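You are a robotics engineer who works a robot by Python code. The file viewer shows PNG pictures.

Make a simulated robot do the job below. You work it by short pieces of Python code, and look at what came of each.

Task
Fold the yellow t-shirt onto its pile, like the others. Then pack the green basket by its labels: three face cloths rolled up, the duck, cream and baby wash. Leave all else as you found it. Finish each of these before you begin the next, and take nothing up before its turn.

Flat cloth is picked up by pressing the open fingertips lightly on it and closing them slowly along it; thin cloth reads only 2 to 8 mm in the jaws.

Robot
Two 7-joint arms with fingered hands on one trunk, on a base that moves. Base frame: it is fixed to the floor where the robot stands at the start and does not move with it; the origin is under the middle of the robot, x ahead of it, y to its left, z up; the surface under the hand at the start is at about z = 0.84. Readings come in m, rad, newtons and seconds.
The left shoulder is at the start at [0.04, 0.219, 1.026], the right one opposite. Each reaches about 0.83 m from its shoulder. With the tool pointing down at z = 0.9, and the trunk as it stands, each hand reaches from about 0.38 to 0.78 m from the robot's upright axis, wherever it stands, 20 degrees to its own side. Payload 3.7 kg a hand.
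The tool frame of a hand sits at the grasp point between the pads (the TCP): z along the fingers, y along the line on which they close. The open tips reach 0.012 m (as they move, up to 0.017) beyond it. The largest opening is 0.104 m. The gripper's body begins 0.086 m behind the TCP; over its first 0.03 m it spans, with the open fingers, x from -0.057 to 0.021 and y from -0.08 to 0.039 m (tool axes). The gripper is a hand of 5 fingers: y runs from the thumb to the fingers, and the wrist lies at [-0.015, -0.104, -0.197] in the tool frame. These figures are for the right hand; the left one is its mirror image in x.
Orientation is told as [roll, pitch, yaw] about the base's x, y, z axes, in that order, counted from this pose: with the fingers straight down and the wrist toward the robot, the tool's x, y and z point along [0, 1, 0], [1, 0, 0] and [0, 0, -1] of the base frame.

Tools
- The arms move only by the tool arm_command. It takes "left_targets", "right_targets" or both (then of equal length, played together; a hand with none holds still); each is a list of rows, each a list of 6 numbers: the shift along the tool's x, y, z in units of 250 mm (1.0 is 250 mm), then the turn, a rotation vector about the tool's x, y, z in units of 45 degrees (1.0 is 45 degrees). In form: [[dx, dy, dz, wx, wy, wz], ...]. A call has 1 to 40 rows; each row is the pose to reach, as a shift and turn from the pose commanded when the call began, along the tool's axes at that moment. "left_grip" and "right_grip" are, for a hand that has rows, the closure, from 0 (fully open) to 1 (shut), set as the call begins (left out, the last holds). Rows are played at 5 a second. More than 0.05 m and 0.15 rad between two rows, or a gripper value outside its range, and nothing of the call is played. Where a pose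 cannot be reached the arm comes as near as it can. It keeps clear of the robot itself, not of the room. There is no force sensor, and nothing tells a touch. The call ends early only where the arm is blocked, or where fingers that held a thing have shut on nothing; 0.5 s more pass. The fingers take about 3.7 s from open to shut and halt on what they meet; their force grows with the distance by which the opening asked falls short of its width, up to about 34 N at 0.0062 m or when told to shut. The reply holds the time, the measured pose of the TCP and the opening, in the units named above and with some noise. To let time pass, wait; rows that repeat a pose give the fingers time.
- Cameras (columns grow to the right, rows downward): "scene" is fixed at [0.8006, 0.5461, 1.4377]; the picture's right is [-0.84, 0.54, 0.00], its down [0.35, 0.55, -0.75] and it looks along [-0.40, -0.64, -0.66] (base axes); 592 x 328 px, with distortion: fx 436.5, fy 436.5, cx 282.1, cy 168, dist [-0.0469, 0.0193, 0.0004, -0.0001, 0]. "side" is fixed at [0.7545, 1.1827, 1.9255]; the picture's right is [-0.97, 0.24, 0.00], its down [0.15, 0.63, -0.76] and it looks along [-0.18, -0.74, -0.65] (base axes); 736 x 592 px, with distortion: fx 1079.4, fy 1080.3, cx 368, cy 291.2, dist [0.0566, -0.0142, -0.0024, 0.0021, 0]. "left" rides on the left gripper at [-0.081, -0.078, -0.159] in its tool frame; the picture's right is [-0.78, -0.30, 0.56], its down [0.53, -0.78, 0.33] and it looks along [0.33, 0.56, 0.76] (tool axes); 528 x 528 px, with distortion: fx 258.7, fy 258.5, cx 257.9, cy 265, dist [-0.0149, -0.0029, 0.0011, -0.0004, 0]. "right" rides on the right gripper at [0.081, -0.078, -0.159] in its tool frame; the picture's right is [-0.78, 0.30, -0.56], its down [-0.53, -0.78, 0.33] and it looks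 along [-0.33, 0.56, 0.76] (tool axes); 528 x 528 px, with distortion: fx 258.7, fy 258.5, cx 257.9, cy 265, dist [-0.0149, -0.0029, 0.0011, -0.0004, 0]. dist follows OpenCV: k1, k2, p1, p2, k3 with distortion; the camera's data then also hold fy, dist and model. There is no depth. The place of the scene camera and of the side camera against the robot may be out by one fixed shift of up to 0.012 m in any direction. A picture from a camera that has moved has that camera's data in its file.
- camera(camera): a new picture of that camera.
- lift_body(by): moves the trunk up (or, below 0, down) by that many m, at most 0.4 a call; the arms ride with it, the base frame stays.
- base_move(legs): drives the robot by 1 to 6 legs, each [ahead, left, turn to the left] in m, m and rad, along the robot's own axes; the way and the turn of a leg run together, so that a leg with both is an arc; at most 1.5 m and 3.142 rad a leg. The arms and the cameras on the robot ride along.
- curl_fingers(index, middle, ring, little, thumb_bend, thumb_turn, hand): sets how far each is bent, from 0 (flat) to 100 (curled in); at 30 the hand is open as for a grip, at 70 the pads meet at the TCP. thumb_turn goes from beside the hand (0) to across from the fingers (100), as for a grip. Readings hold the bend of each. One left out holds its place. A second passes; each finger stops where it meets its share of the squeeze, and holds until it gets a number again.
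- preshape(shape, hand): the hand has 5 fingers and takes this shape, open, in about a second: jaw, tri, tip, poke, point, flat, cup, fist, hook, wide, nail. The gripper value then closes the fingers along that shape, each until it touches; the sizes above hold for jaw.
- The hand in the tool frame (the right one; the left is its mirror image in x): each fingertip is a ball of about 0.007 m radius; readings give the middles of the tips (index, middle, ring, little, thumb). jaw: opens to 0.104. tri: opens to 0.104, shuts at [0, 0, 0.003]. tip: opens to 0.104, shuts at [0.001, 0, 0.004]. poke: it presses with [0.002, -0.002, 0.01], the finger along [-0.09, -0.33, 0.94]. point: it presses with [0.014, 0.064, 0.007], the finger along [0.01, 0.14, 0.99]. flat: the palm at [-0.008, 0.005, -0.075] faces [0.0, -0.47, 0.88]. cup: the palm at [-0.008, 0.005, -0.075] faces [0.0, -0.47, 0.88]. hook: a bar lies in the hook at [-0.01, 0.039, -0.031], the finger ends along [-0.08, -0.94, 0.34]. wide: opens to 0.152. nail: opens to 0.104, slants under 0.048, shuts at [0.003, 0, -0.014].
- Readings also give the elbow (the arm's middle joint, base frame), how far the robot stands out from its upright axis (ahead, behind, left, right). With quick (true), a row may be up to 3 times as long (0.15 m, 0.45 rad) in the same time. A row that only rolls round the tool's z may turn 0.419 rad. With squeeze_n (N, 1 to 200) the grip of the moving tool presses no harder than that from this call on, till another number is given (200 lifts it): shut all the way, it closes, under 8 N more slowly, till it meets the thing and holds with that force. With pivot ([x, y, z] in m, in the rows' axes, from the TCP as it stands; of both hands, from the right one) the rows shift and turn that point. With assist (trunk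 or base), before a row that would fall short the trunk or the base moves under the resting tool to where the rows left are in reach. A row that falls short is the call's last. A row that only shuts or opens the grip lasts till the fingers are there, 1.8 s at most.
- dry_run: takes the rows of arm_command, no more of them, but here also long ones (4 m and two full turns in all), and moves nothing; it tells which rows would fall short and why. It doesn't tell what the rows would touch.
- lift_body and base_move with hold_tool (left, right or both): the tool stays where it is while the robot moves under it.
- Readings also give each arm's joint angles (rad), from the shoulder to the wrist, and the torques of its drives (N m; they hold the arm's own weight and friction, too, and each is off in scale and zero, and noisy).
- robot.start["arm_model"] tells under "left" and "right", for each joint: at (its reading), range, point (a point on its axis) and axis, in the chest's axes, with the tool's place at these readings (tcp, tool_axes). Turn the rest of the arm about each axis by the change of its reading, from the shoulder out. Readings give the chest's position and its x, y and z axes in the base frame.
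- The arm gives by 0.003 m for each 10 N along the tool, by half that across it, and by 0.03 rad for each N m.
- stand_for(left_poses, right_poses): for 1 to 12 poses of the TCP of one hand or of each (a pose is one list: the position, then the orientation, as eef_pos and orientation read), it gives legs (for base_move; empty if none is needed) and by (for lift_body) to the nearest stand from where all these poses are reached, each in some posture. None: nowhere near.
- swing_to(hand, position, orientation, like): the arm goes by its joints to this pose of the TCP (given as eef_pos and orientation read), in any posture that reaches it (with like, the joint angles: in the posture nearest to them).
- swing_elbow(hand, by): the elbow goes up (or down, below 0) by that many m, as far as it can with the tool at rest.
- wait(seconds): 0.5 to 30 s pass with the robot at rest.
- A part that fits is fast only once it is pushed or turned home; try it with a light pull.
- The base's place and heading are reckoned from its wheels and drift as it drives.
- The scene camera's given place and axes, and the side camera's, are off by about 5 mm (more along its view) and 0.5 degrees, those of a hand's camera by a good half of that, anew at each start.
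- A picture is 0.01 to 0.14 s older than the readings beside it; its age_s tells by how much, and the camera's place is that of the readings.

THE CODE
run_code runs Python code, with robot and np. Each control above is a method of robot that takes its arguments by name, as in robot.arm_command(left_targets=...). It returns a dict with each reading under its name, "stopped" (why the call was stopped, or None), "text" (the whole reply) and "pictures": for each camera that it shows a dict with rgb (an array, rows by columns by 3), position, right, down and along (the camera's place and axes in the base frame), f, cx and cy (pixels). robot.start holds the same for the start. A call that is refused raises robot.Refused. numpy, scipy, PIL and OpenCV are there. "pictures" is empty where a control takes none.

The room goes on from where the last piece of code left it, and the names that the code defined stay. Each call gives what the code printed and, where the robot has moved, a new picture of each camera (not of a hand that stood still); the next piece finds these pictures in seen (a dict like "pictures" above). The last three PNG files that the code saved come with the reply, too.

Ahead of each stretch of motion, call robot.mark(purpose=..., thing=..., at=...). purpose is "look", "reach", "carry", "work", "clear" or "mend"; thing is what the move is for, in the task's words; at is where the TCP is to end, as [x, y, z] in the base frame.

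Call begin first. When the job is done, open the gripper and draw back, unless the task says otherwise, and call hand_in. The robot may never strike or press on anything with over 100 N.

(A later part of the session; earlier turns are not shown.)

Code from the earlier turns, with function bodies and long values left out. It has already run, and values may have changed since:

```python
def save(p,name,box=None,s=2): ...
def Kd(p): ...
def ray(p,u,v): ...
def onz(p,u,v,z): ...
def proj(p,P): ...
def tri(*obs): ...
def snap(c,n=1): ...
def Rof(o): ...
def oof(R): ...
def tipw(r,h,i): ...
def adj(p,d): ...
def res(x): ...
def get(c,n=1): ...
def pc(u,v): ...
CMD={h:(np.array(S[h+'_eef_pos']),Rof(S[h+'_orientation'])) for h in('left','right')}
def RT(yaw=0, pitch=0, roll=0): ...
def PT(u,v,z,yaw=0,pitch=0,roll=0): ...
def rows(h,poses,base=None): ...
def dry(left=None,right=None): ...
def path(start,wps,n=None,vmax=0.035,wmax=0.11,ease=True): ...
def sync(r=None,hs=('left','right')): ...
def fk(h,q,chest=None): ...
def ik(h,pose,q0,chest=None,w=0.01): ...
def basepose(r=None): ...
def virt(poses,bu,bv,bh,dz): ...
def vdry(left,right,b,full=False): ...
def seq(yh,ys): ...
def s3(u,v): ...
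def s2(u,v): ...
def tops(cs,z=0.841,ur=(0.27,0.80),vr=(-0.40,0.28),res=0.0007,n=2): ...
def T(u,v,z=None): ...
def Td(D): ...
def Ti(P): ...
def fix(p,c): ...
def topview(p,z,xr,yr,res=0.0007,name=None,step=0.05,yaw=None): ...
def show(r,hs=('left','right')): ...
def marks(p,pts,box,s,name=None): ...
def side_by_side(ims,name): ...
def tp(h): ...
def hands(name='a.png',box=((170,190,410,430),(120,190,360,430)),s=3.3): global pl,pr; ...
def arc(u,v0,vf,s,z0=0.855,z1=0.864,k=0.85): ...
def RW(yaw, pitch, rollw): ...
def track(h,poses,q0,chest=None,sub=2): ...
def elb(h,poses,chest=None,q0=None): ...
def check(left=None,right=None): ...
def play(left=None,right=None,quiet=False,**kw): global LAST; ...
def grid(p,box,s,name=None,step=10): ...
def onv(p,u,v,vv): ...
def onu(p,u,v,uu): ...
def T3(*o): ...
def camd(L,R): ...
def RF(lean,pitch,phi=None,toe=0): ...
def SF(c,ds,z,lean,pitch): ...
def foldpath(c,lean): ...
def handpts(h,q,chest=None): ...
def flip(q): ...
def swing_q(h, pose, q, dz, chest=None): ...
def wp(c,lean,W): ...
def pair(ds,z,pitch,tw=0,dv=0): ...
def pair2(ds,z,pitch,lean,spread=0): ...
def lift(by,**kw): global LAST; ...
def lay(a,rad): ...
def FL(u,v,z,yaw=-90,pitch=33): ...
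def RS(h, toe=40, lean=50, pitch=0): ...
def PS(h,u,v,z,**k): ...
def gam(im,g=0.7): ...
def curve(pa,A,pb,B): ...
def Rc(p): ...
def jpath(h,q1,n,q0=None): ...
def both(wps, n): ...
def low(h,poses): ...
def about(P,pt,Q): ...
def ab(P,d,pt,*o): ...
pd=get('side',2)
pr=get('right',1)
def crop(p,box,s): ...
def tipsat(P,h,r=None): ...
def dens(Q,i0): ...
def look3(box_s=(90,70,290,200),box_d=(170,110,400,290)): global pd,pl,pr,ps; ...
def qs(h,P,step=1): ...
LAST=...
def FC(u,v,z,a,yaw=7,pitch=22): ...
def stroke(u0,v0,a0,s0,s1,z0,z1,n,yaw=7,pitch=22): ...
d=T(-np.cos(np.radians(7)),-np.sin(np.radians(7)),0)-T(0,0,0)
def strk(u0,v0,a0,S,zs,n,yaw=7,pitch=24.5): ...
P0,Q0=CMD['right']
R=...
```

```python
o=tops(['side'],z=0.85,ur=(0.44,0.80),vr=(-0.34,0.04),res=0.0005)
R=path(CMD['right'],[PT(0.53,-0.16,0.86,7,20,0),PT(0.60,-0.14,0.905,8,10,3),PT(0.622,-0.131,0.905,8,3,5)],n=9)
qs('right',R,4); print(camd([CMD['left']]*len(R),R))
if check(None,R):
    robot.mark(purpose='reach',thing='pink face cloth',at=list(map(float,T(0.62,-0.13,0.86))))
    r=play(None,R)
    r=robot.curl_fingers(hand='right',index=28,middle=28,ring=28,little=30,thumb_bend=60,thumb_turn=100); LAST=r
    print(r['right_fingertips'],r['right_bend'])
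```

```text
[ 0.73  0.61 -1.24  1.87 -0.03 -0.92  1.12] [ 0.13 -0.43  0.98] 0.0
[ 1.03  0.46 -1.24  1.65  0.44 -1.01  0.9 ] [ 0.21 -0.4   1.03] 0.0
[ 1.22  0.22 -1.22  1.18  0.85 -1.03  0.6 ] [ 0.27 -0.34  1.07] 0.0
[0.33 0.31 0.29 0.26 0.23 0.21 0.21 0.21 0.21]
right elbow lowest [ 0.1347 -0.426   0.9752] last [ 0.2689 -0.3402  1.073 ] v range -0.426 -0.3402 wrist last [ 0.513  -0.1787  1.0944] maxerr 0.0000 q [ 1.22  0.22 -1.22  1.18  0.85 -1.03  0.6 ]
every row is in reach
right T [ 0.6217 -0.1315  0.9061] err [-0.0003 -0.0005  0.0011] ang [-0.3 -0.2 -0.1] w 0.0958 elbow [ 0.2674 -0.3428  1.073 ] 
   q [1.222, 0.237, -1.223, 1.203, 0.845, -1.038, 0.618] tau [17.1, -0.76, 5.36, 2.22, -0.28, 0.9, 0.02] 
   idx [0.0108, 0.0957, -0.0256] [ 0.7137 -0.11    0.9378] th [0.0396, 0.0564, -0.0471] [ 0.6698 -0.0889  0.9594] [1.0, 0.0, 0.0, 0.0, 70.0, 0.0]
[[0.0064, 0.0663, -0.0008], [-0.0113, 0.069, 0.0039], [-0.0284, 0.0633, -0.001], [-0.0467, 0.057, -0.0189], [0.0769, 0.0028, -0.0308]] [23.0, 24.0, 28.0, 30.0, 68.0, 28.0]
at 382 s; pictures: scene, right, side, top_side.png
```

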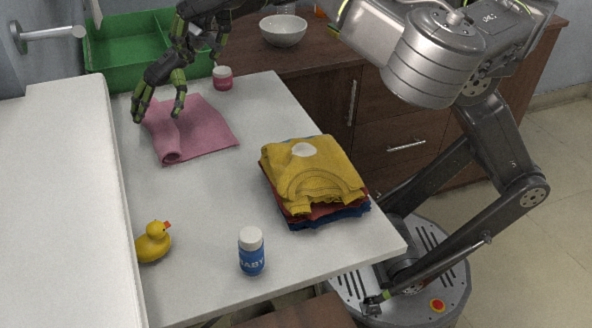

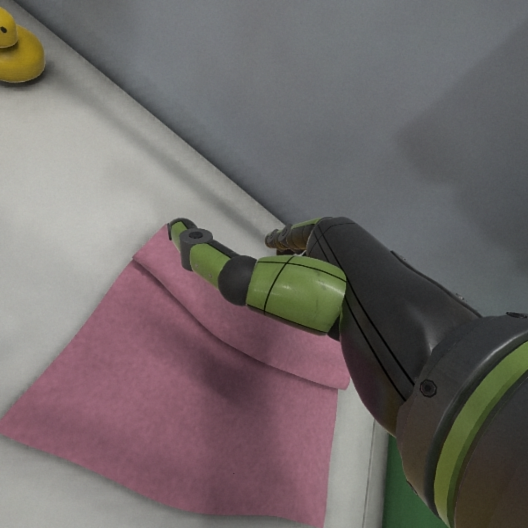

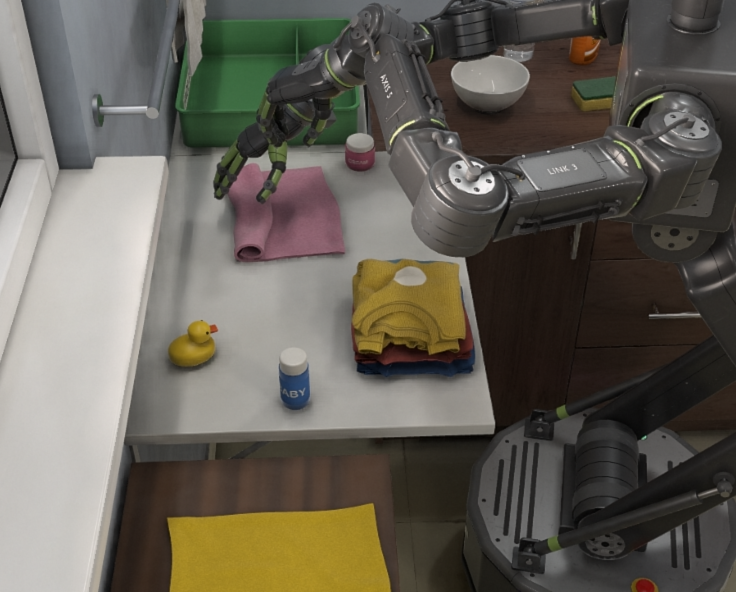

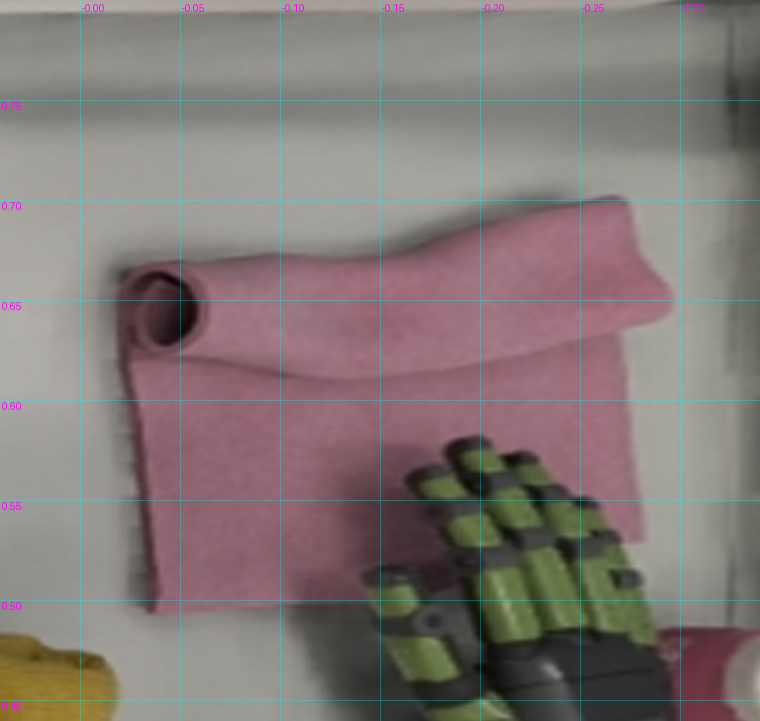

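```python
r=robot.camera(camera='right'); print([k for k in r.keys()][:60]); print(r.get('right_fingertips'),r.get('right_bend'))
pr=get('right',1); side_by_side([grid(pr,(100,180,400,440),4)],'a.png')
```

```text
['stopped', 'text', 'taken', 'pictures']
None None
at 382 s; pictures: a.png
```

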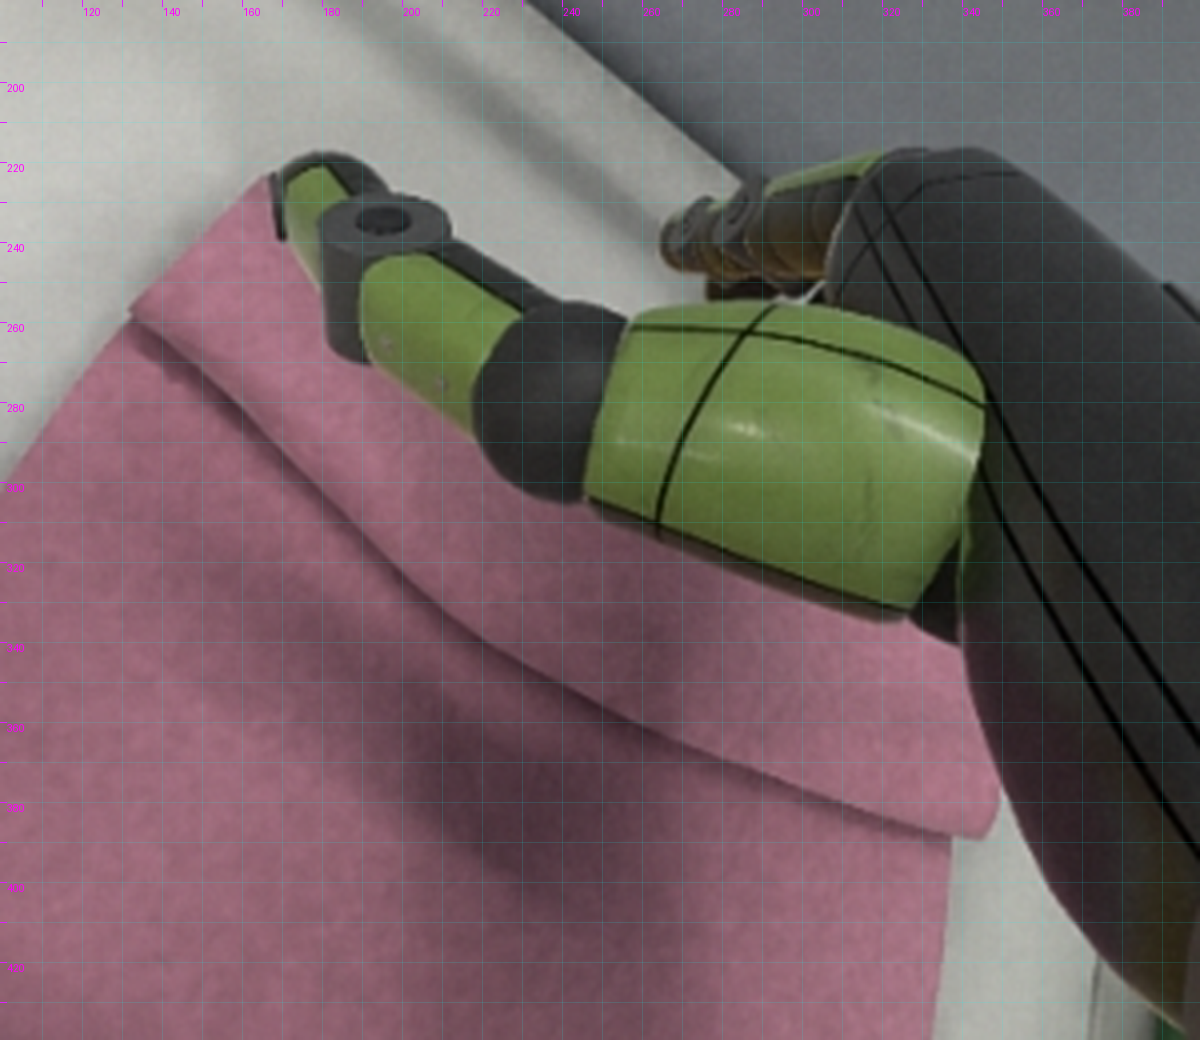

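```python
r=robot.curl_fingers(hand='right',index=28,middle=28,ring=28,little=30,thumb_bend=60,thumb_turn=100); LAST=r
print(r['right_fingertips'],r['right_bend']); print(r['text'][:600])
for px in [(205,327),(230,342),(260,360),(300,376),(335,387)]: print(Ti(onz(pr,*px,0.853)))
```

```text
[[0.0064, 0.0622, 0.0018], [-0.0109, 0.062, 0.0036], [-0.0284, 0.0633, -0.001], [-0.0471, 0.0559, -0.0194], [0.0631, -0.019, -0.0135]] [28.0, 28.0, 28.0, 31.0, 39.0, 37.0]
clock: 383.1
left_eef_pos: [0.5517, -0.0954, 1.1002]
left_orientation: [0.002, -0.142, -0.571]
left_width: 0.0229
left_shape: fingers
left_bend: [61.0, 63.0, 66.0, 66.0, 60.0, 100.0]
left_fingertips: [[-0.0058, 0.0185, 0.0048], [0.0118, 0.0163, 0.0036], [0.0275, 0.0128, -0.0003], [0.0422, 0.0148, -0.0121], [-0.003, -0.0203, 0.0025]]
left_joint angles: [1.747, 0.756, -1.433, 1.885, 1.112, -1.337, 1.011]
left_joint torques: [8.85, -0.61, 7.94, -0.86, -0.87, 0.41, -0.26]
left_elbow: [0.4261, 0.275, 1.2189]
right_eef_pos: [0.5861, -0.2459, 0.9062]
right_orientation: [0.084, -0.056, -0.051]
right_w
[ 0.6111 -0.116   0.853 ]
[ 0.6128 -0.1424  0.853 ]
[ 0.615 -0.176  0.853]
[ 0.6248 -0.222   0.853 ]
[ 0.6372 -0.2665  0.853 ]
at 383 s; pictures: scene, side
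```

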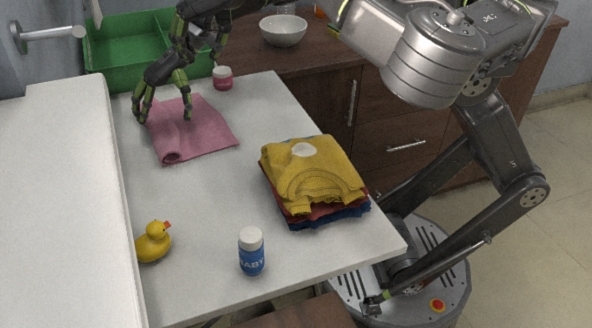

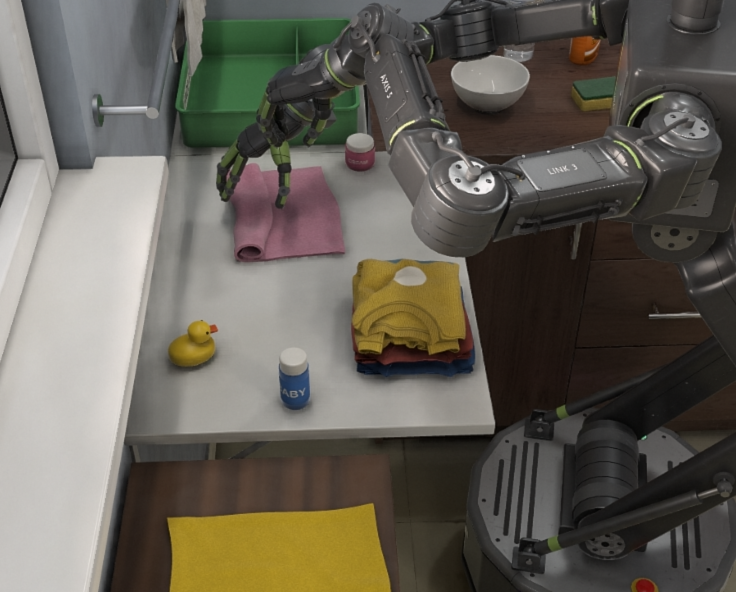

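```python
r=robot.preshape(shape='jaw',hand='right'); LAST=r
print(r['right_fingertips'],r['right_bend'])
```

```text
[[0.0057, 0.0578, 0.0028], [-0.0108, 0.0599, 0.0042], [-0.028, 0.0603, 0.0001], [-0.0446, 0.0569, -0.0184], [0.0023, -0.0589, 0.0022]] [31.0, 30.0, 30.0, 30.0, 35.0, 94.0]
at 384 s; pictures: scene, right, side
```

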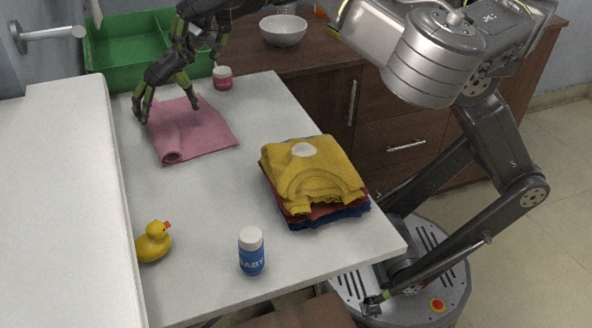

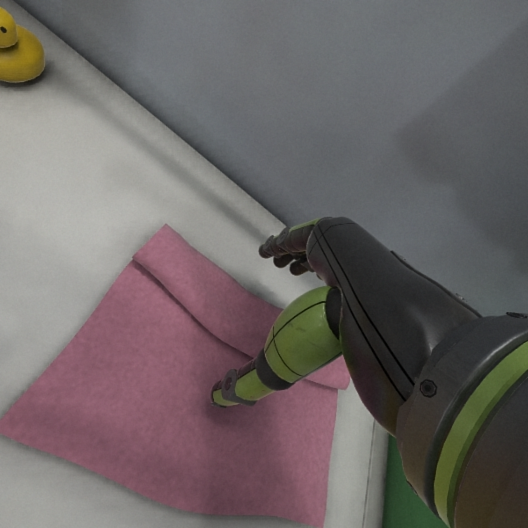

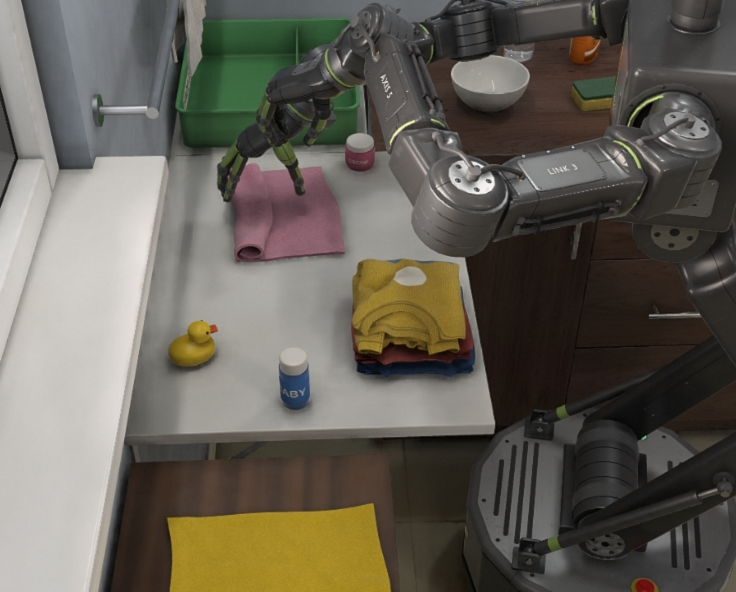

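```python
r=robot.curl_fingers(hand='right',index=27,middle=27,ring=26,little=30,thumb_bend=60,thumb_turn=100); LAST=r
print(r['right_fingertips'],r['right_bend'])
th=np.array([0.0034,-0.0215,0.0041])
if abs(r['right_fingertips'][4][1]+0.0215)<0.008:
    R=path(CMD['right'],[about(T(0.602,-0.135,0.875),th,RT(8,1,6)),about(T(0.603,-0.135,0.8545),th,RT(8,0,7))],n=6)
    print(tipsat(R[-1],'right').round(3)); 
    r=play(None,R)
    robot.mark(purpose='work',thing='pink face cloth',at=list(map(float,R[-1][0])))
    r=robot.curl_fingers(hand='right',index=63,middle=64,ring=64,little=64); LAST=r; show(r,['right'])
    look3()
```

```text
[[0.0062, 0.063, 0.0008], [-0.0107, 0.064, 0.0039], [-0.0279, 0.0648, -0.0025], [-0.0436, 0.0566, -0.0188], [-0.0004, -0.0208, 0.0026]] [28.0, 27.0, 26.0, 30.0, 62.0, 100.0]
[[ 0.686 -0.121  0.858]
 [ 0.69  -0.137  0.853]
 [ 0.693 -0.155  0.857]
 [ 0.687 -0.173  0.872]
 [ 0.604 -0.139  0.856]]
right T [ 0.6252 -0.1361  0.8596] err [ 0.0003 -0.0003  0.0014] ang [-0.4 -0.4 -0.1] w 0.0692 elbow [ 0.2659 -0.3301  1.056 ] 
   q [1.166, 0.199, -1.216, 1.066, 0.887, -0.963, 0.531] tau [16.22, 0.0, 4.44, 2.65, -0.29, 0.78, 0.11] 
   idx [0.0062, 0.063, 0.0008] [ 0.6867 -0.1213  0.86  ] th [-0.0004, -0.0208, 0.0026] [ 0.6046 -0.1391  0.8568] [28.0, 27.0, 26.0, 30.0, 62.0, 100.0]
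right T [ 0.6251 -0.1366  0.8598] err [ 0.0003 -0.0007  0.0016] ang [-0.4 -0.4 -0.1] w 0.0233 elbow [ 0.2659 -0.3301  1.056 ] 
   q [1.166, 0.199, -1.216, 1.066, 0.887, -0.963, 0.531] tau [16.48, -0.29, 4.36, 2.6, -0.16, 0.72, 0.06] 
   idx [0.0065, 0.017, 0.0051] [ 0.641  -0.1272  0.8556] th [-0.0004, -0.0208, 0.0026] [ 0.6046 -0.1395  0.857 ] [62.0, 63.0, 64.0, 61.0, 61.0, 100.0]
at 391 s; pictures: scene, right, side, h.png, s.png
```

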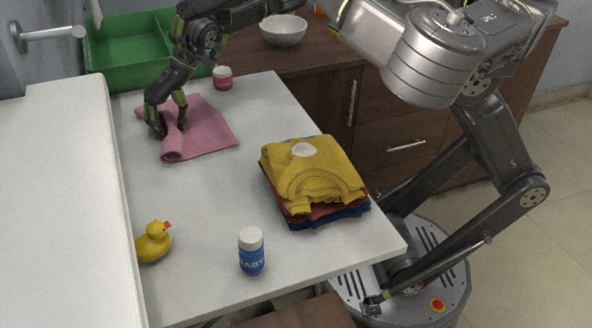

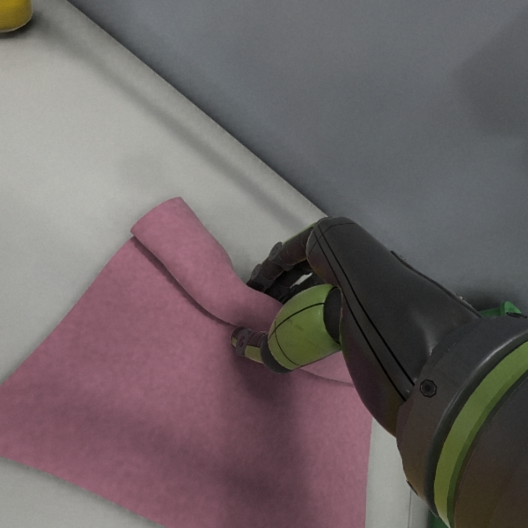

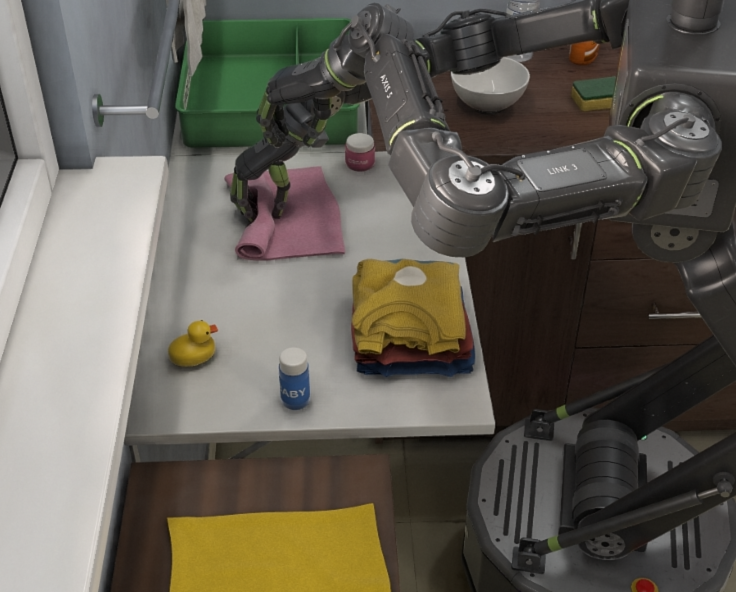

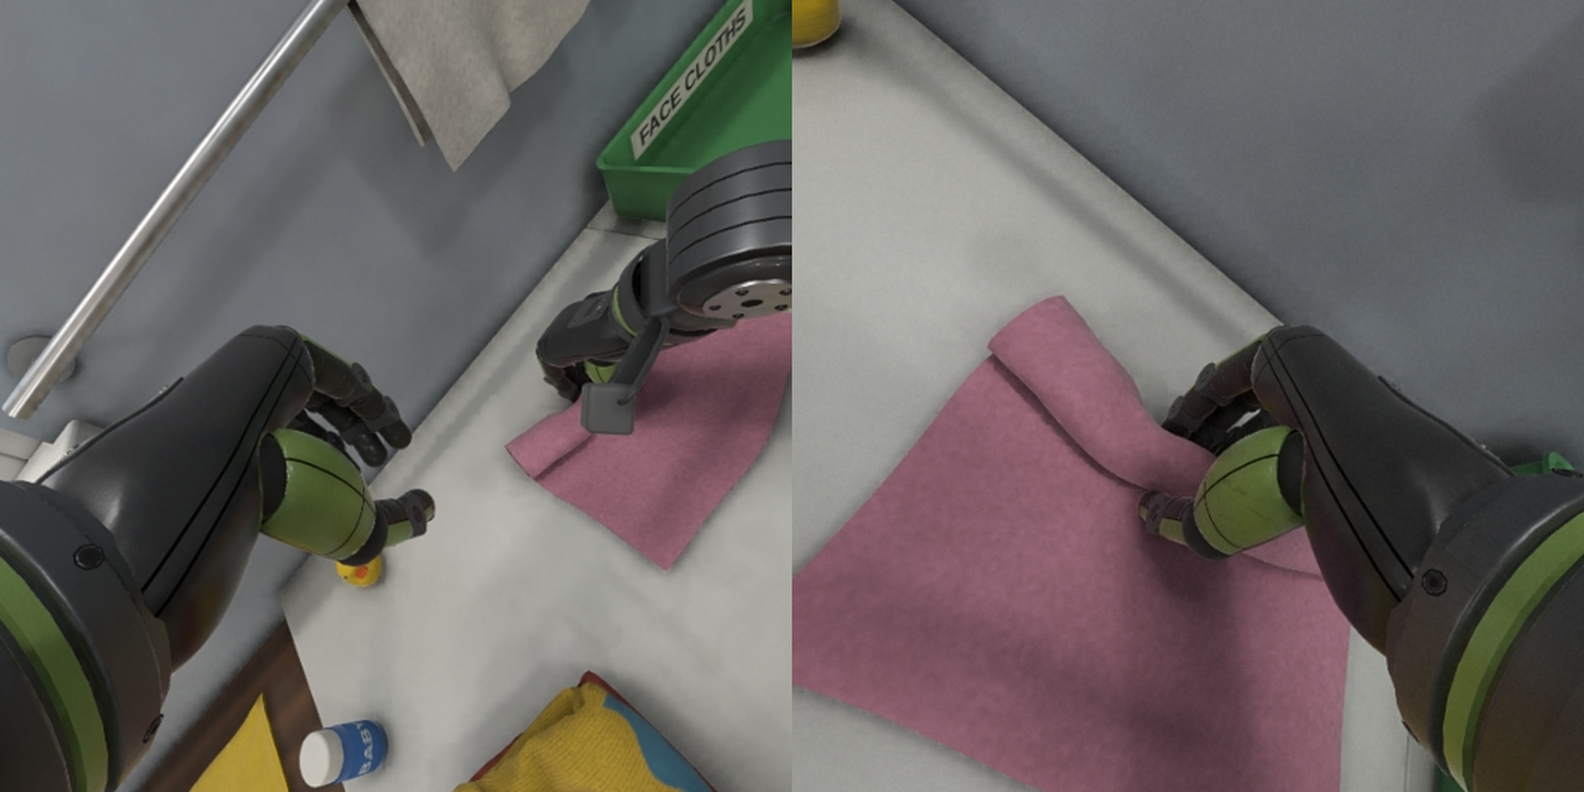

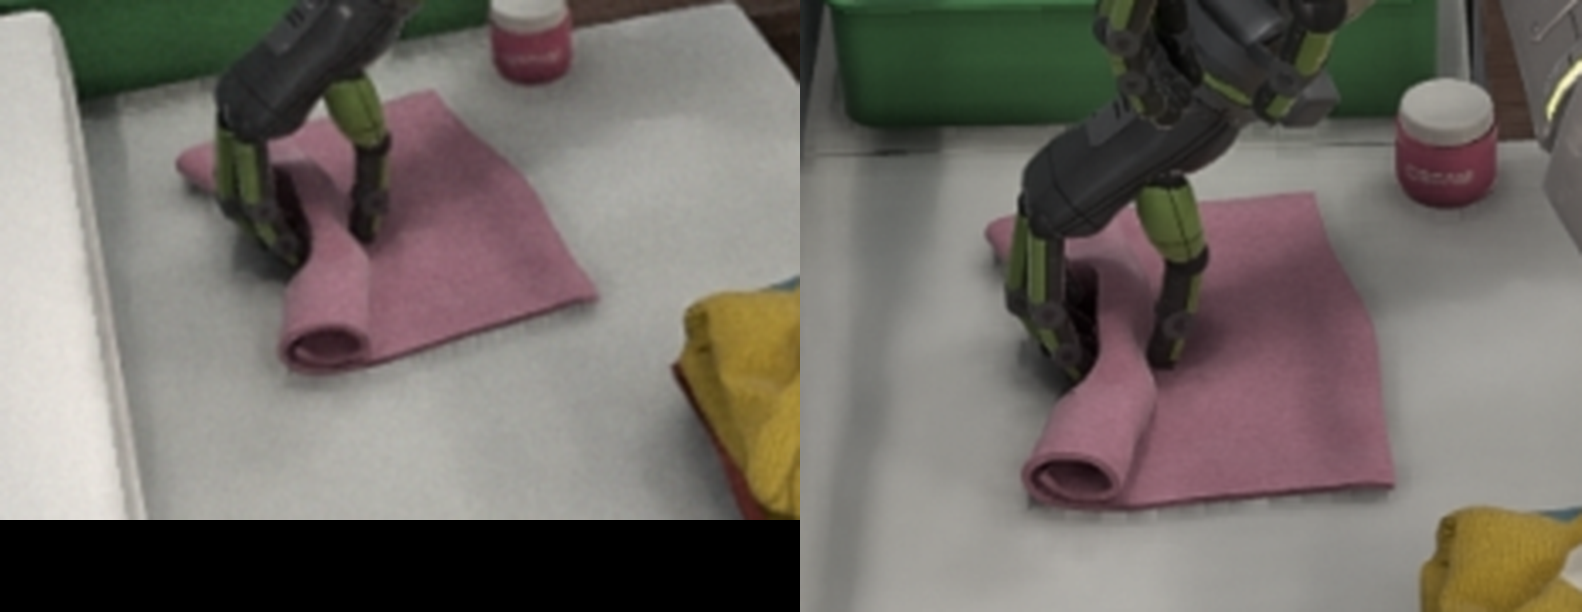

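```python
fm=np.array(LAST['right_fingertips'][1]); print(Ti(CMD['right'][0]+CMD['right'][1]@fm))
wps=[about(T(0.640,-0.1455,0.865),fm,RT(8,16,6)),about(T(0.628,-0.147,0.873),fm,RT(8,29,5)),about(T(0.607,-0.150,0.871),fm,RT(8,24,4)),about(T(0.582,-0.153,0.8675),fm,RT(8,18,4))]
R=path(CMD['right'],wps,n=14)
for q in R: print(tipsat(q,'right')[[0,1,2,4]].round(3).tolist())
if check(None,R):
    robot.mark(purpose='work',thing='pink face cloth',at=list(map(float,R[-1][0])))
    r=play(None,R)
    look3()
```

```text
[ 0.6424 -0.144   0.8526]
[[0.641, -0.127, 0.856], [0.643, -0.144, 0.855], [0.644, -0.161, 0.856], [0.604, -0.139, 0.856]]
[[0.641, -0.127, 0.858], [0.642, -0.144, 0.857], [0.644, -0.161, 0.858], [0.604, -0.139, 0.856]]
[[0.64, -0.127, 0.86], [0.642, -0.145, 0.859], [0.644, -0.162, 0.86], [0.604, -0.14, 0.857]]
[[0.64, -0.128, 0.862], [0.642, -0.145, 0.861], [0.643, -0.162, 0.862], [0.604, -0.14, 0.857]]
[[0.639, -0.128, 0.864], [0.641, -0.145, 0.863], [0.642, -0.162, 0.864], [0.603, -0.14, 0.857]]
[[0.638, -0.128, 0.866], [0.64, -0.146, 0.865], [0.641, -0.162, 0.867], [0.602, -0.14, 0.857]]
[[0.636, -0.128, 0.869], [0.638, -0.146, 0.868], [0.639, -0.163, 0.869], [0.601, -0.14, 0.858]]
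[[0.633, -0.129, 0.871], [0.635, -0.146, 0.87], [0.636, -0.163, 0.871], [0.599, -0.141, 0.858]]
[[0.629, -0.129, 0.873], [0.631, -0.147, 0.872], [0.632, -0.164, 0.873], [0.596, -0.141, 0.858]]
[[0.624, -0.13, 0.874], [0.626, -0.147, 0.873], [0.627, -0.164, 0.874], [0.591, -0.142, 0.857]]
[[0.611, -0.132, 0.872], [0.613, -0.149, 0.872], [0.614, -0.166, 0.873], [0.578, -0.144, 0.858]]
[[0.6, -0.133, 0.871], [0.602, -0.151, 0.87], [0.603, -0.168, 0.872], [0.566, -0.145, 0.858]]
[[0.59, -0.134, 0.87], [0.592, -0.152, 0.869], [0.593, -0.169, 0.871], [0.555, -0.146, 0.858]]
[[0.58, -0.136, 0.868], [0.582, -0.153, 0.868], [0.583, -0.17, 0.869], [0.545, -0.148, 0.858]]
right elbow lowest [ 0.1992 -0.3773  0.9881] last [ 0.1971 -0.3973  1.0042] v range -0.3973 -0.3344 wrist last [ 0.4093 -0.1953  1.021 ] maxerr 0.0000 q [ 0.93  0.46 -1.18  1.64  0.37 -0.91  0.89]
every row is in reach
right T [ 0.5645 -0.1451  0.8686] err [ 0.0008 -0.0004  0.0014] ang [ 0.  -0.1 -0.2] w 0.0226 elbow [ 0.1952 -0.3973  1.0069] 
   q [0.932, 0.464, -1.187, 1.649, 0.363, -0.911, 0.901] tau [13.97, 0.3, 5.13, 2.93, -0.57, 0.89, 0.05] 
   idx [0.0063, 0.0162, 0.0035] [ 0.5798 -0.1364  0.8707] th [-0.0004, -0.0208, 0.0026] [ 0.5457 -0.1479  0.8596] [63.0, 64.0, 64.0, 64.0, 61.0, 100.0]
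at 395 s; pictures: scene, right, side, h.png, s.png
```

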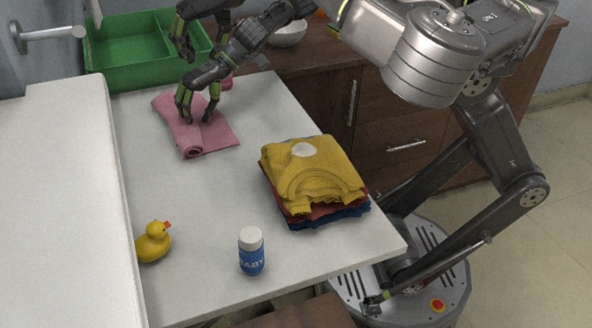

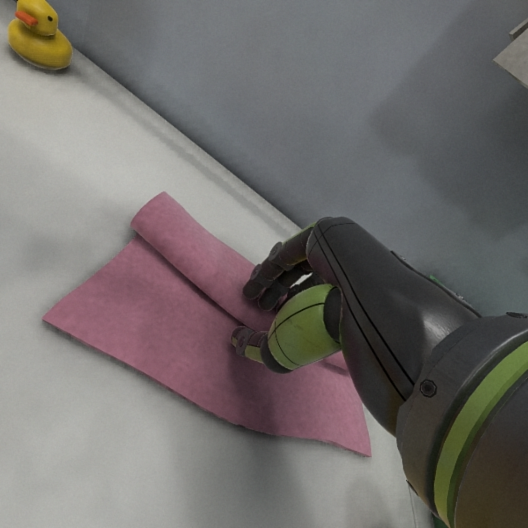

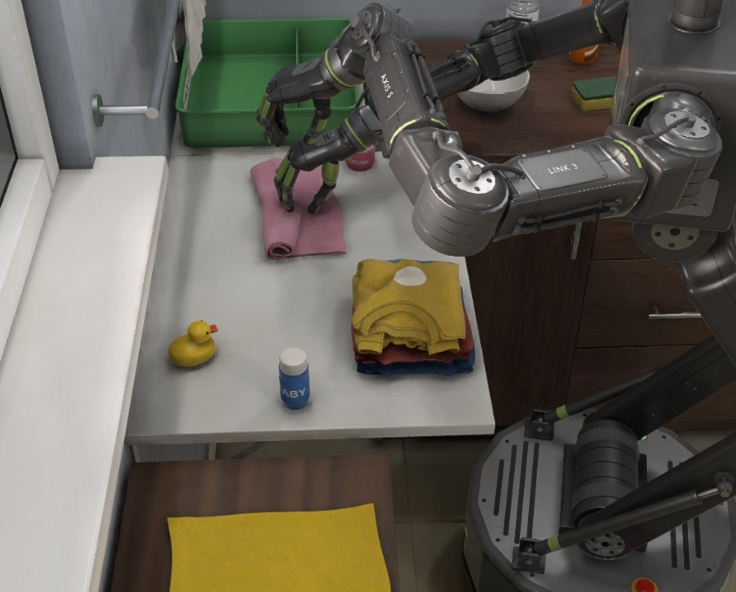

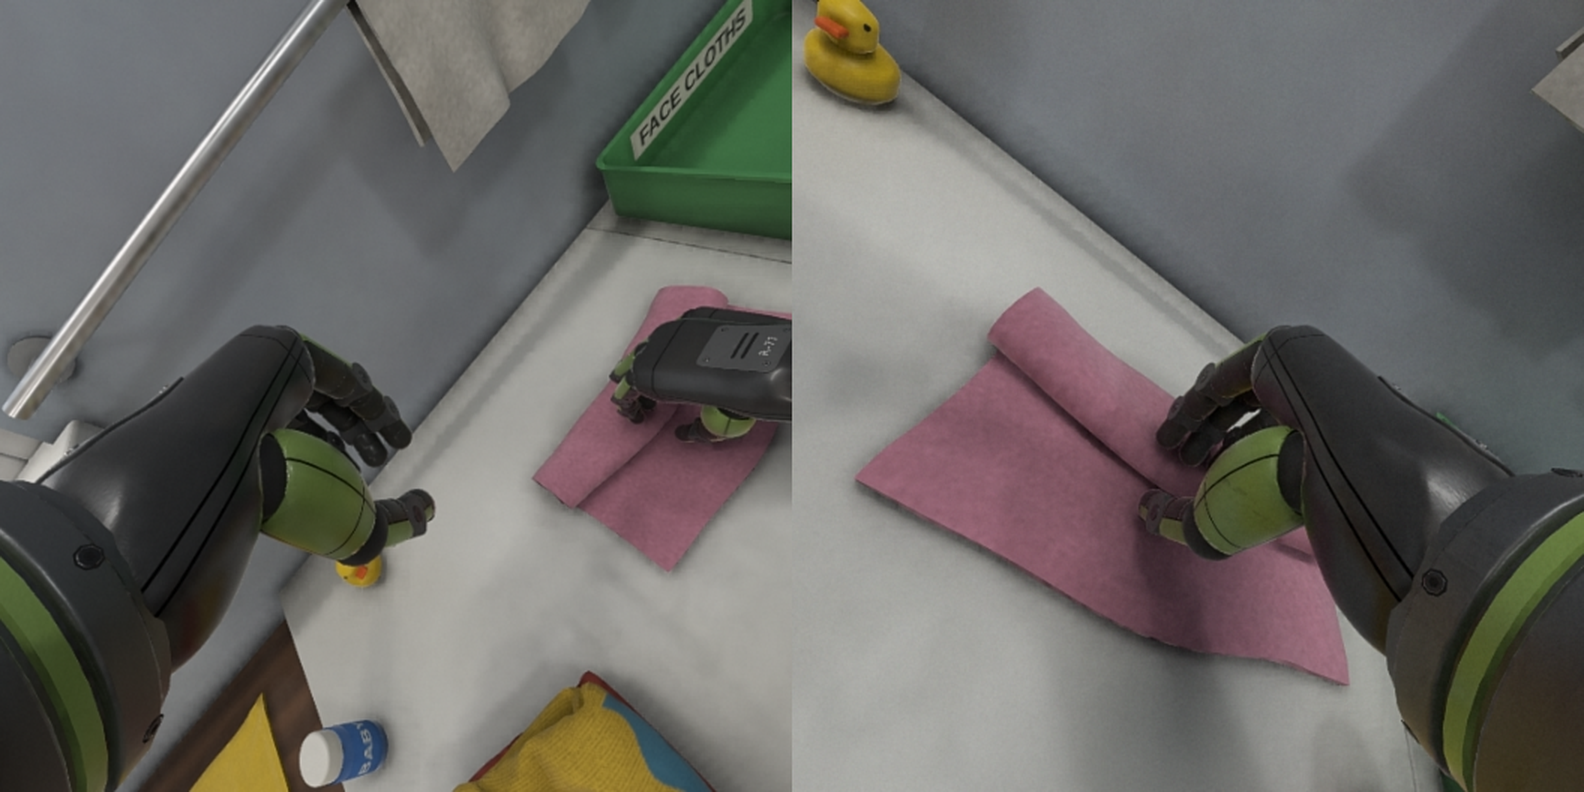

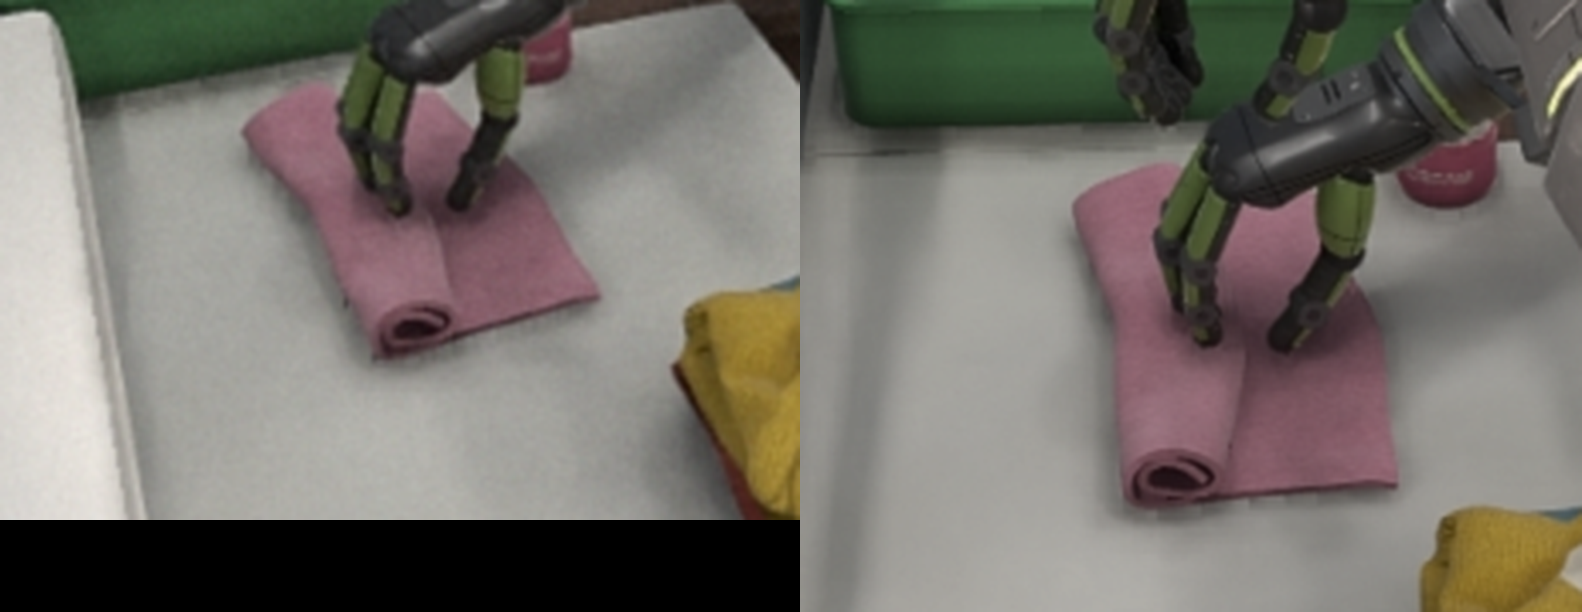

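```python
o=tops(['side'],z=0.852,ur=(0.42,0.72),vr=(-0.34,0.04),res=0.0005)
for px in [(150,247),(185,278),(215,303),(240,325),(345,375)]: print(Ti(onz(pr,*px,0.853)))
for px in [(42,320),(140,375),(240,425),(300,440),(371,457)]: print('tail',Ti(onz(pr,*px,0.846)))
```

```text
[ 0.5707 -0.0563  0.853 ]
[ 0.5653 -0.0906  0.853 ]
[ 0.5618 -0.1197  0.853 ]
[ 0.5579 -0.1448  0.853 ]
[ 0.5792 -0.2561  0.853 ]
tail [ 0.4918 -0.0463  0.846 ]
tail [ 0.4936 -0.1035  0.846 ]
tail [ 0.4982 -0.1711  0.846 ]
tail [ 0.5099 -0.2181  0.846 ]
tail [ 0.528 -0.29   0.846]
at 395 s; pictures: top_side.png
```

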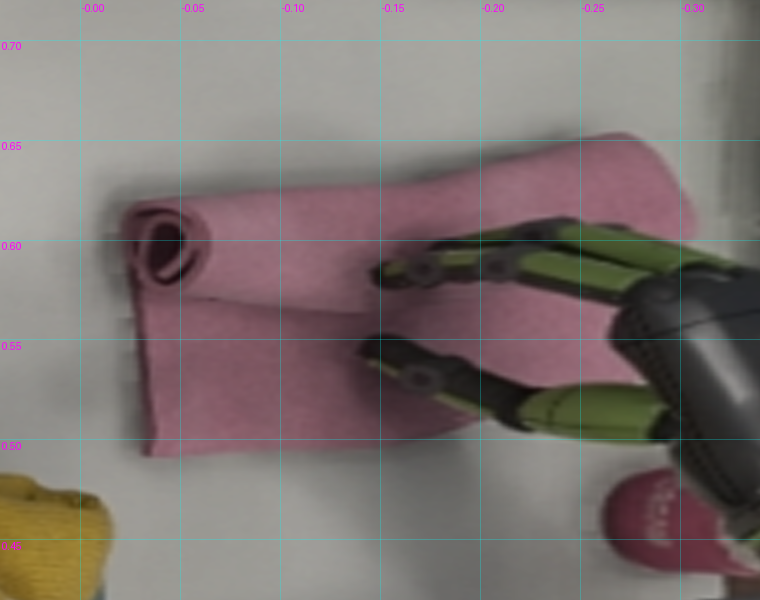

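```python
def flip(uf,v,yaw=8,ob=24,cb=62,zt=0.873,ze=0.8695,trav=0.06,lift0=True,do_open=True):
    global LAST
    th=np.array(LAST['right_fingertips'][4]); c,s=np.cos(np.radians(yaw)),np.sin(np.radians(yaw))
    robot.mark(purpose='work',thing=THING,at=list(map(float,T(uf-0.03,v,0.87))))
    if lift0:
        P,Q=CMD['right']; play(None,path(CMD['right'],[(P+[0,0,0.013],Q)],n=2),quiet=True)
    if do_open: LAST=robot.curl_fingers(hand='right',index=ob,middle=ob,ring=ob-1,little=30)
    R=path(CMD['right'],[about(T(uf-0.011,v,0.863),th,RT(yaw,7,6)),about(T(uf-0.008,v,0.8545),th,RT(yaw,0,7))],n=6)
    r=play(None,R,quiet=True)
    if r.get('stopped'): return r
    LAST=robot.curl_fingers(hand='right',index=cb-1,middle=cb,ring=cb,little=cb)
    print('squeezed',LAST['right_width'],LAST['right_bend'])
    fm=np.array([-0.0108,0.007+(70-cb)*0.0013,0.004]); F=Ti(CMD['right'][0]+CMD['right'][1]@fm); g=fm[1]-th[1]
    def W(d,z,roll):
        p=np.degrees(np.arcsin((z-0.8565)/g))+3.5
        return about(T(F[0]-d*c,F[1]-d*s,z),fm,RT(yaw,p,roll))
    R=path(CMD['right'],[W(0.003,0.865,6),W(0.015,zt,5),W(0.036,zt-0.001,4),W(trav,ze,4)],n=13)
    print('thumb z',[round(tipsat(q,'right')[4,2],4) for q in R])
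    return play(None,R)
THING='pink face cloth'
r=flip(0.562,-0.148,zt=0.875,ze=0.8705)
look3((110,60,310,190),(190,110,420,290))
```

```text
squeezed 0.0285 [57.0, 63.0, 61.0, 48.0, 61.0, 100.0]
thumb z [np.float64(0.855), np.float64(0.8555), np.float64(0.8559), np.float64(0.8563), np.float64(0.8566), np.float64(0.8568), np.float64(0.8571), np.float64(0.8572), np.float64(0.8569), np.float64(0.8565), np.float64(0.8563), np.float64(0.8564), np.float64(0.8563)]
right T [ 0.5149 -0.1535  0.8687] err [ 0.0001 -0.0004  0.0013] ang [-0.2 -0.5 -0.2] w 0.0252 elbow [ 0.1419 -0.4218  0.9779] 
   q [0.745, 0.586, -1.126, 1.894, 0.108, -0.895, 1.005] tau [11.26, 1.86, 4.91, 3.93, -0.51, 0.6, 0.04] 
   idx [0.006, 0.0195, 0.0042] [ 0.533  -0.1446  0.8737] th [-0.0004, -0.0208, 0.0026] [ 0.4974 -0.1562  0.8574] [61.0, 62.0, 62.0, 62.0, 61.0, 100.0]
at 404 s; pictures: scene, right, side, h.png, s.png
```

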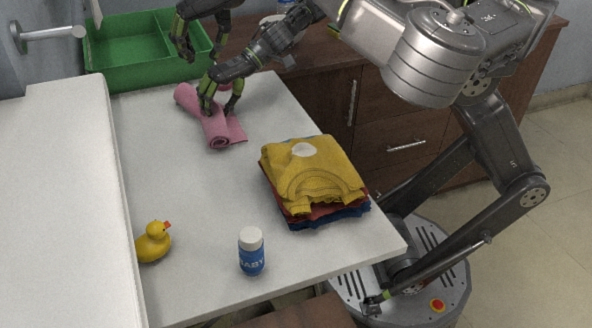

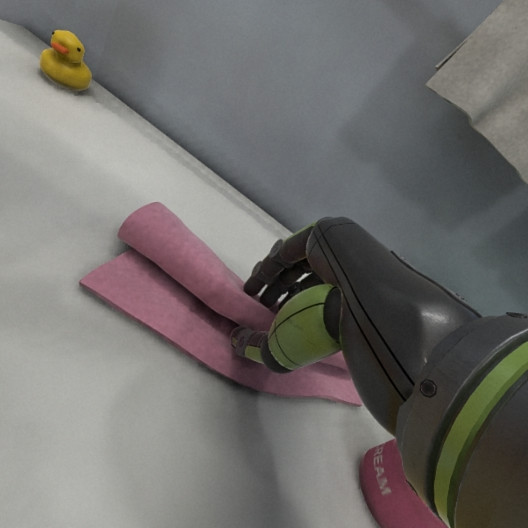

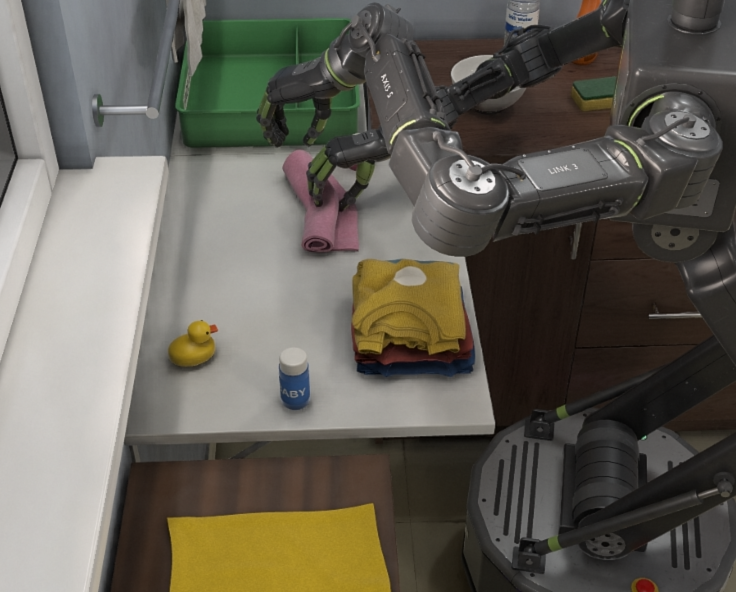

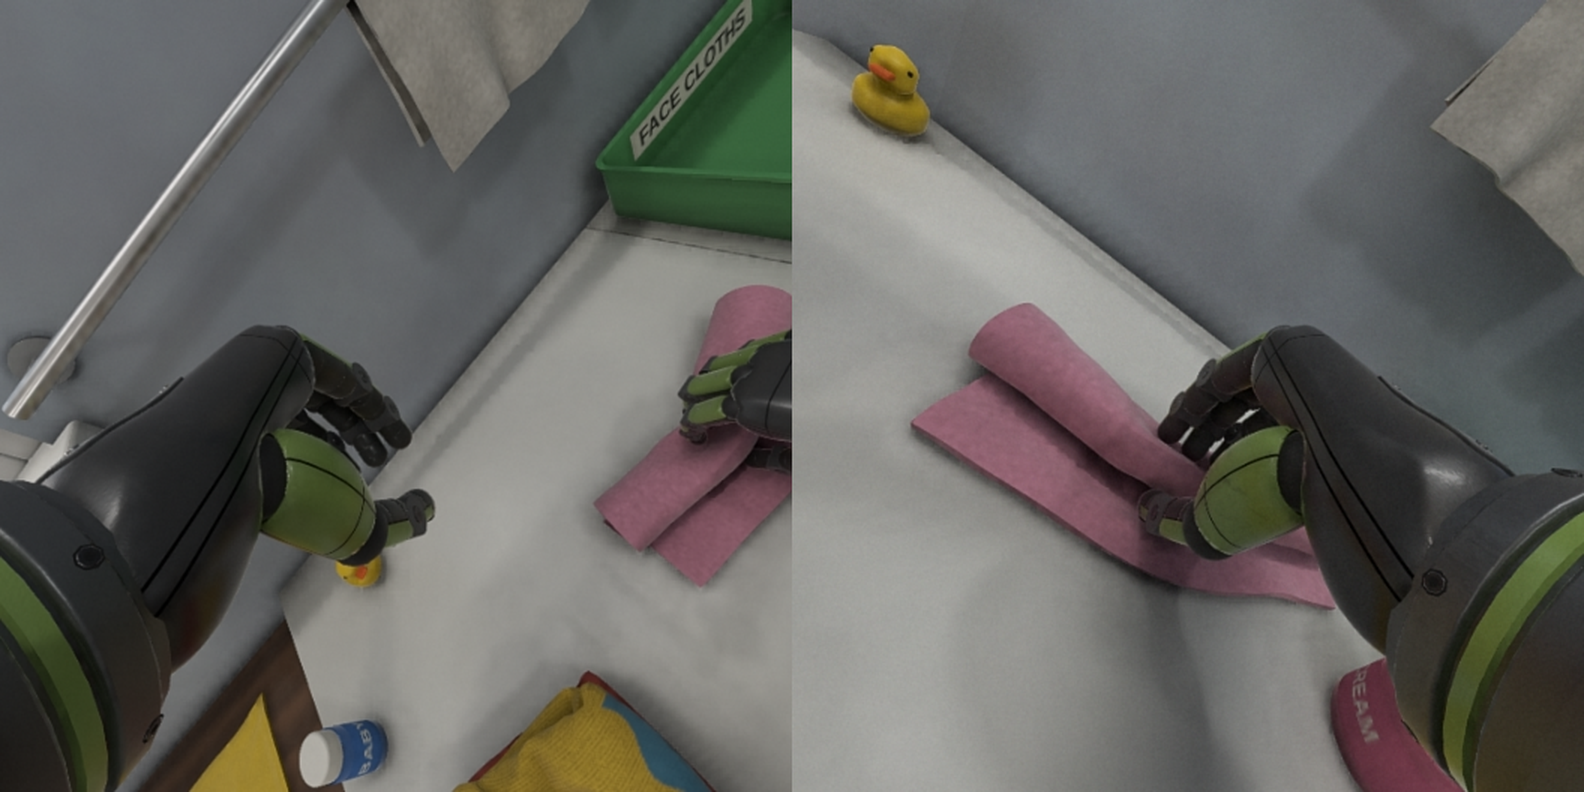

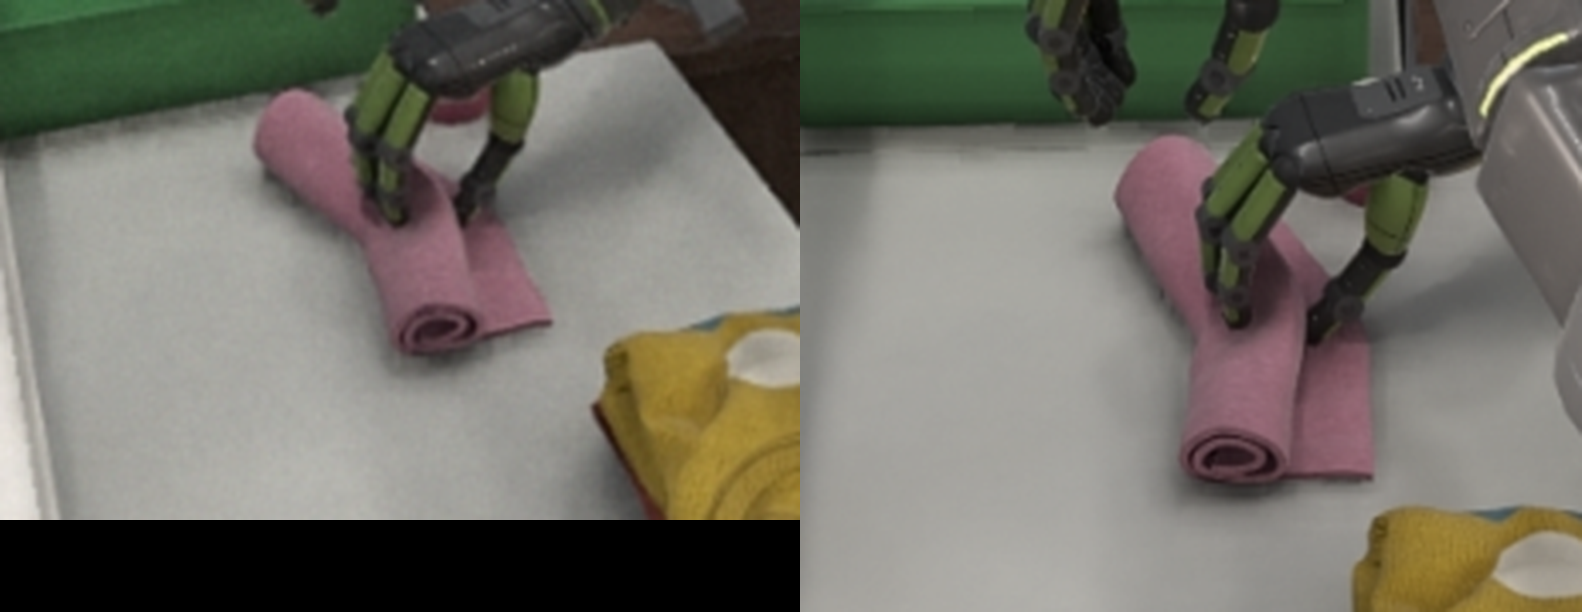

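```python
r=robot.curl_fingers(hand='right',index=27,middle=27,ring=26,little=30); LAST=r
look3((110,60,310,190),(190,110,420,290))
o=tops(['side'],z=0.854,ur=(0.42,0.72),vr=(-0.34,0.04),res=0.0005)
```

```text
at 405 s; pictures: scene, right, side, h.png, s.png, top_side.png
```

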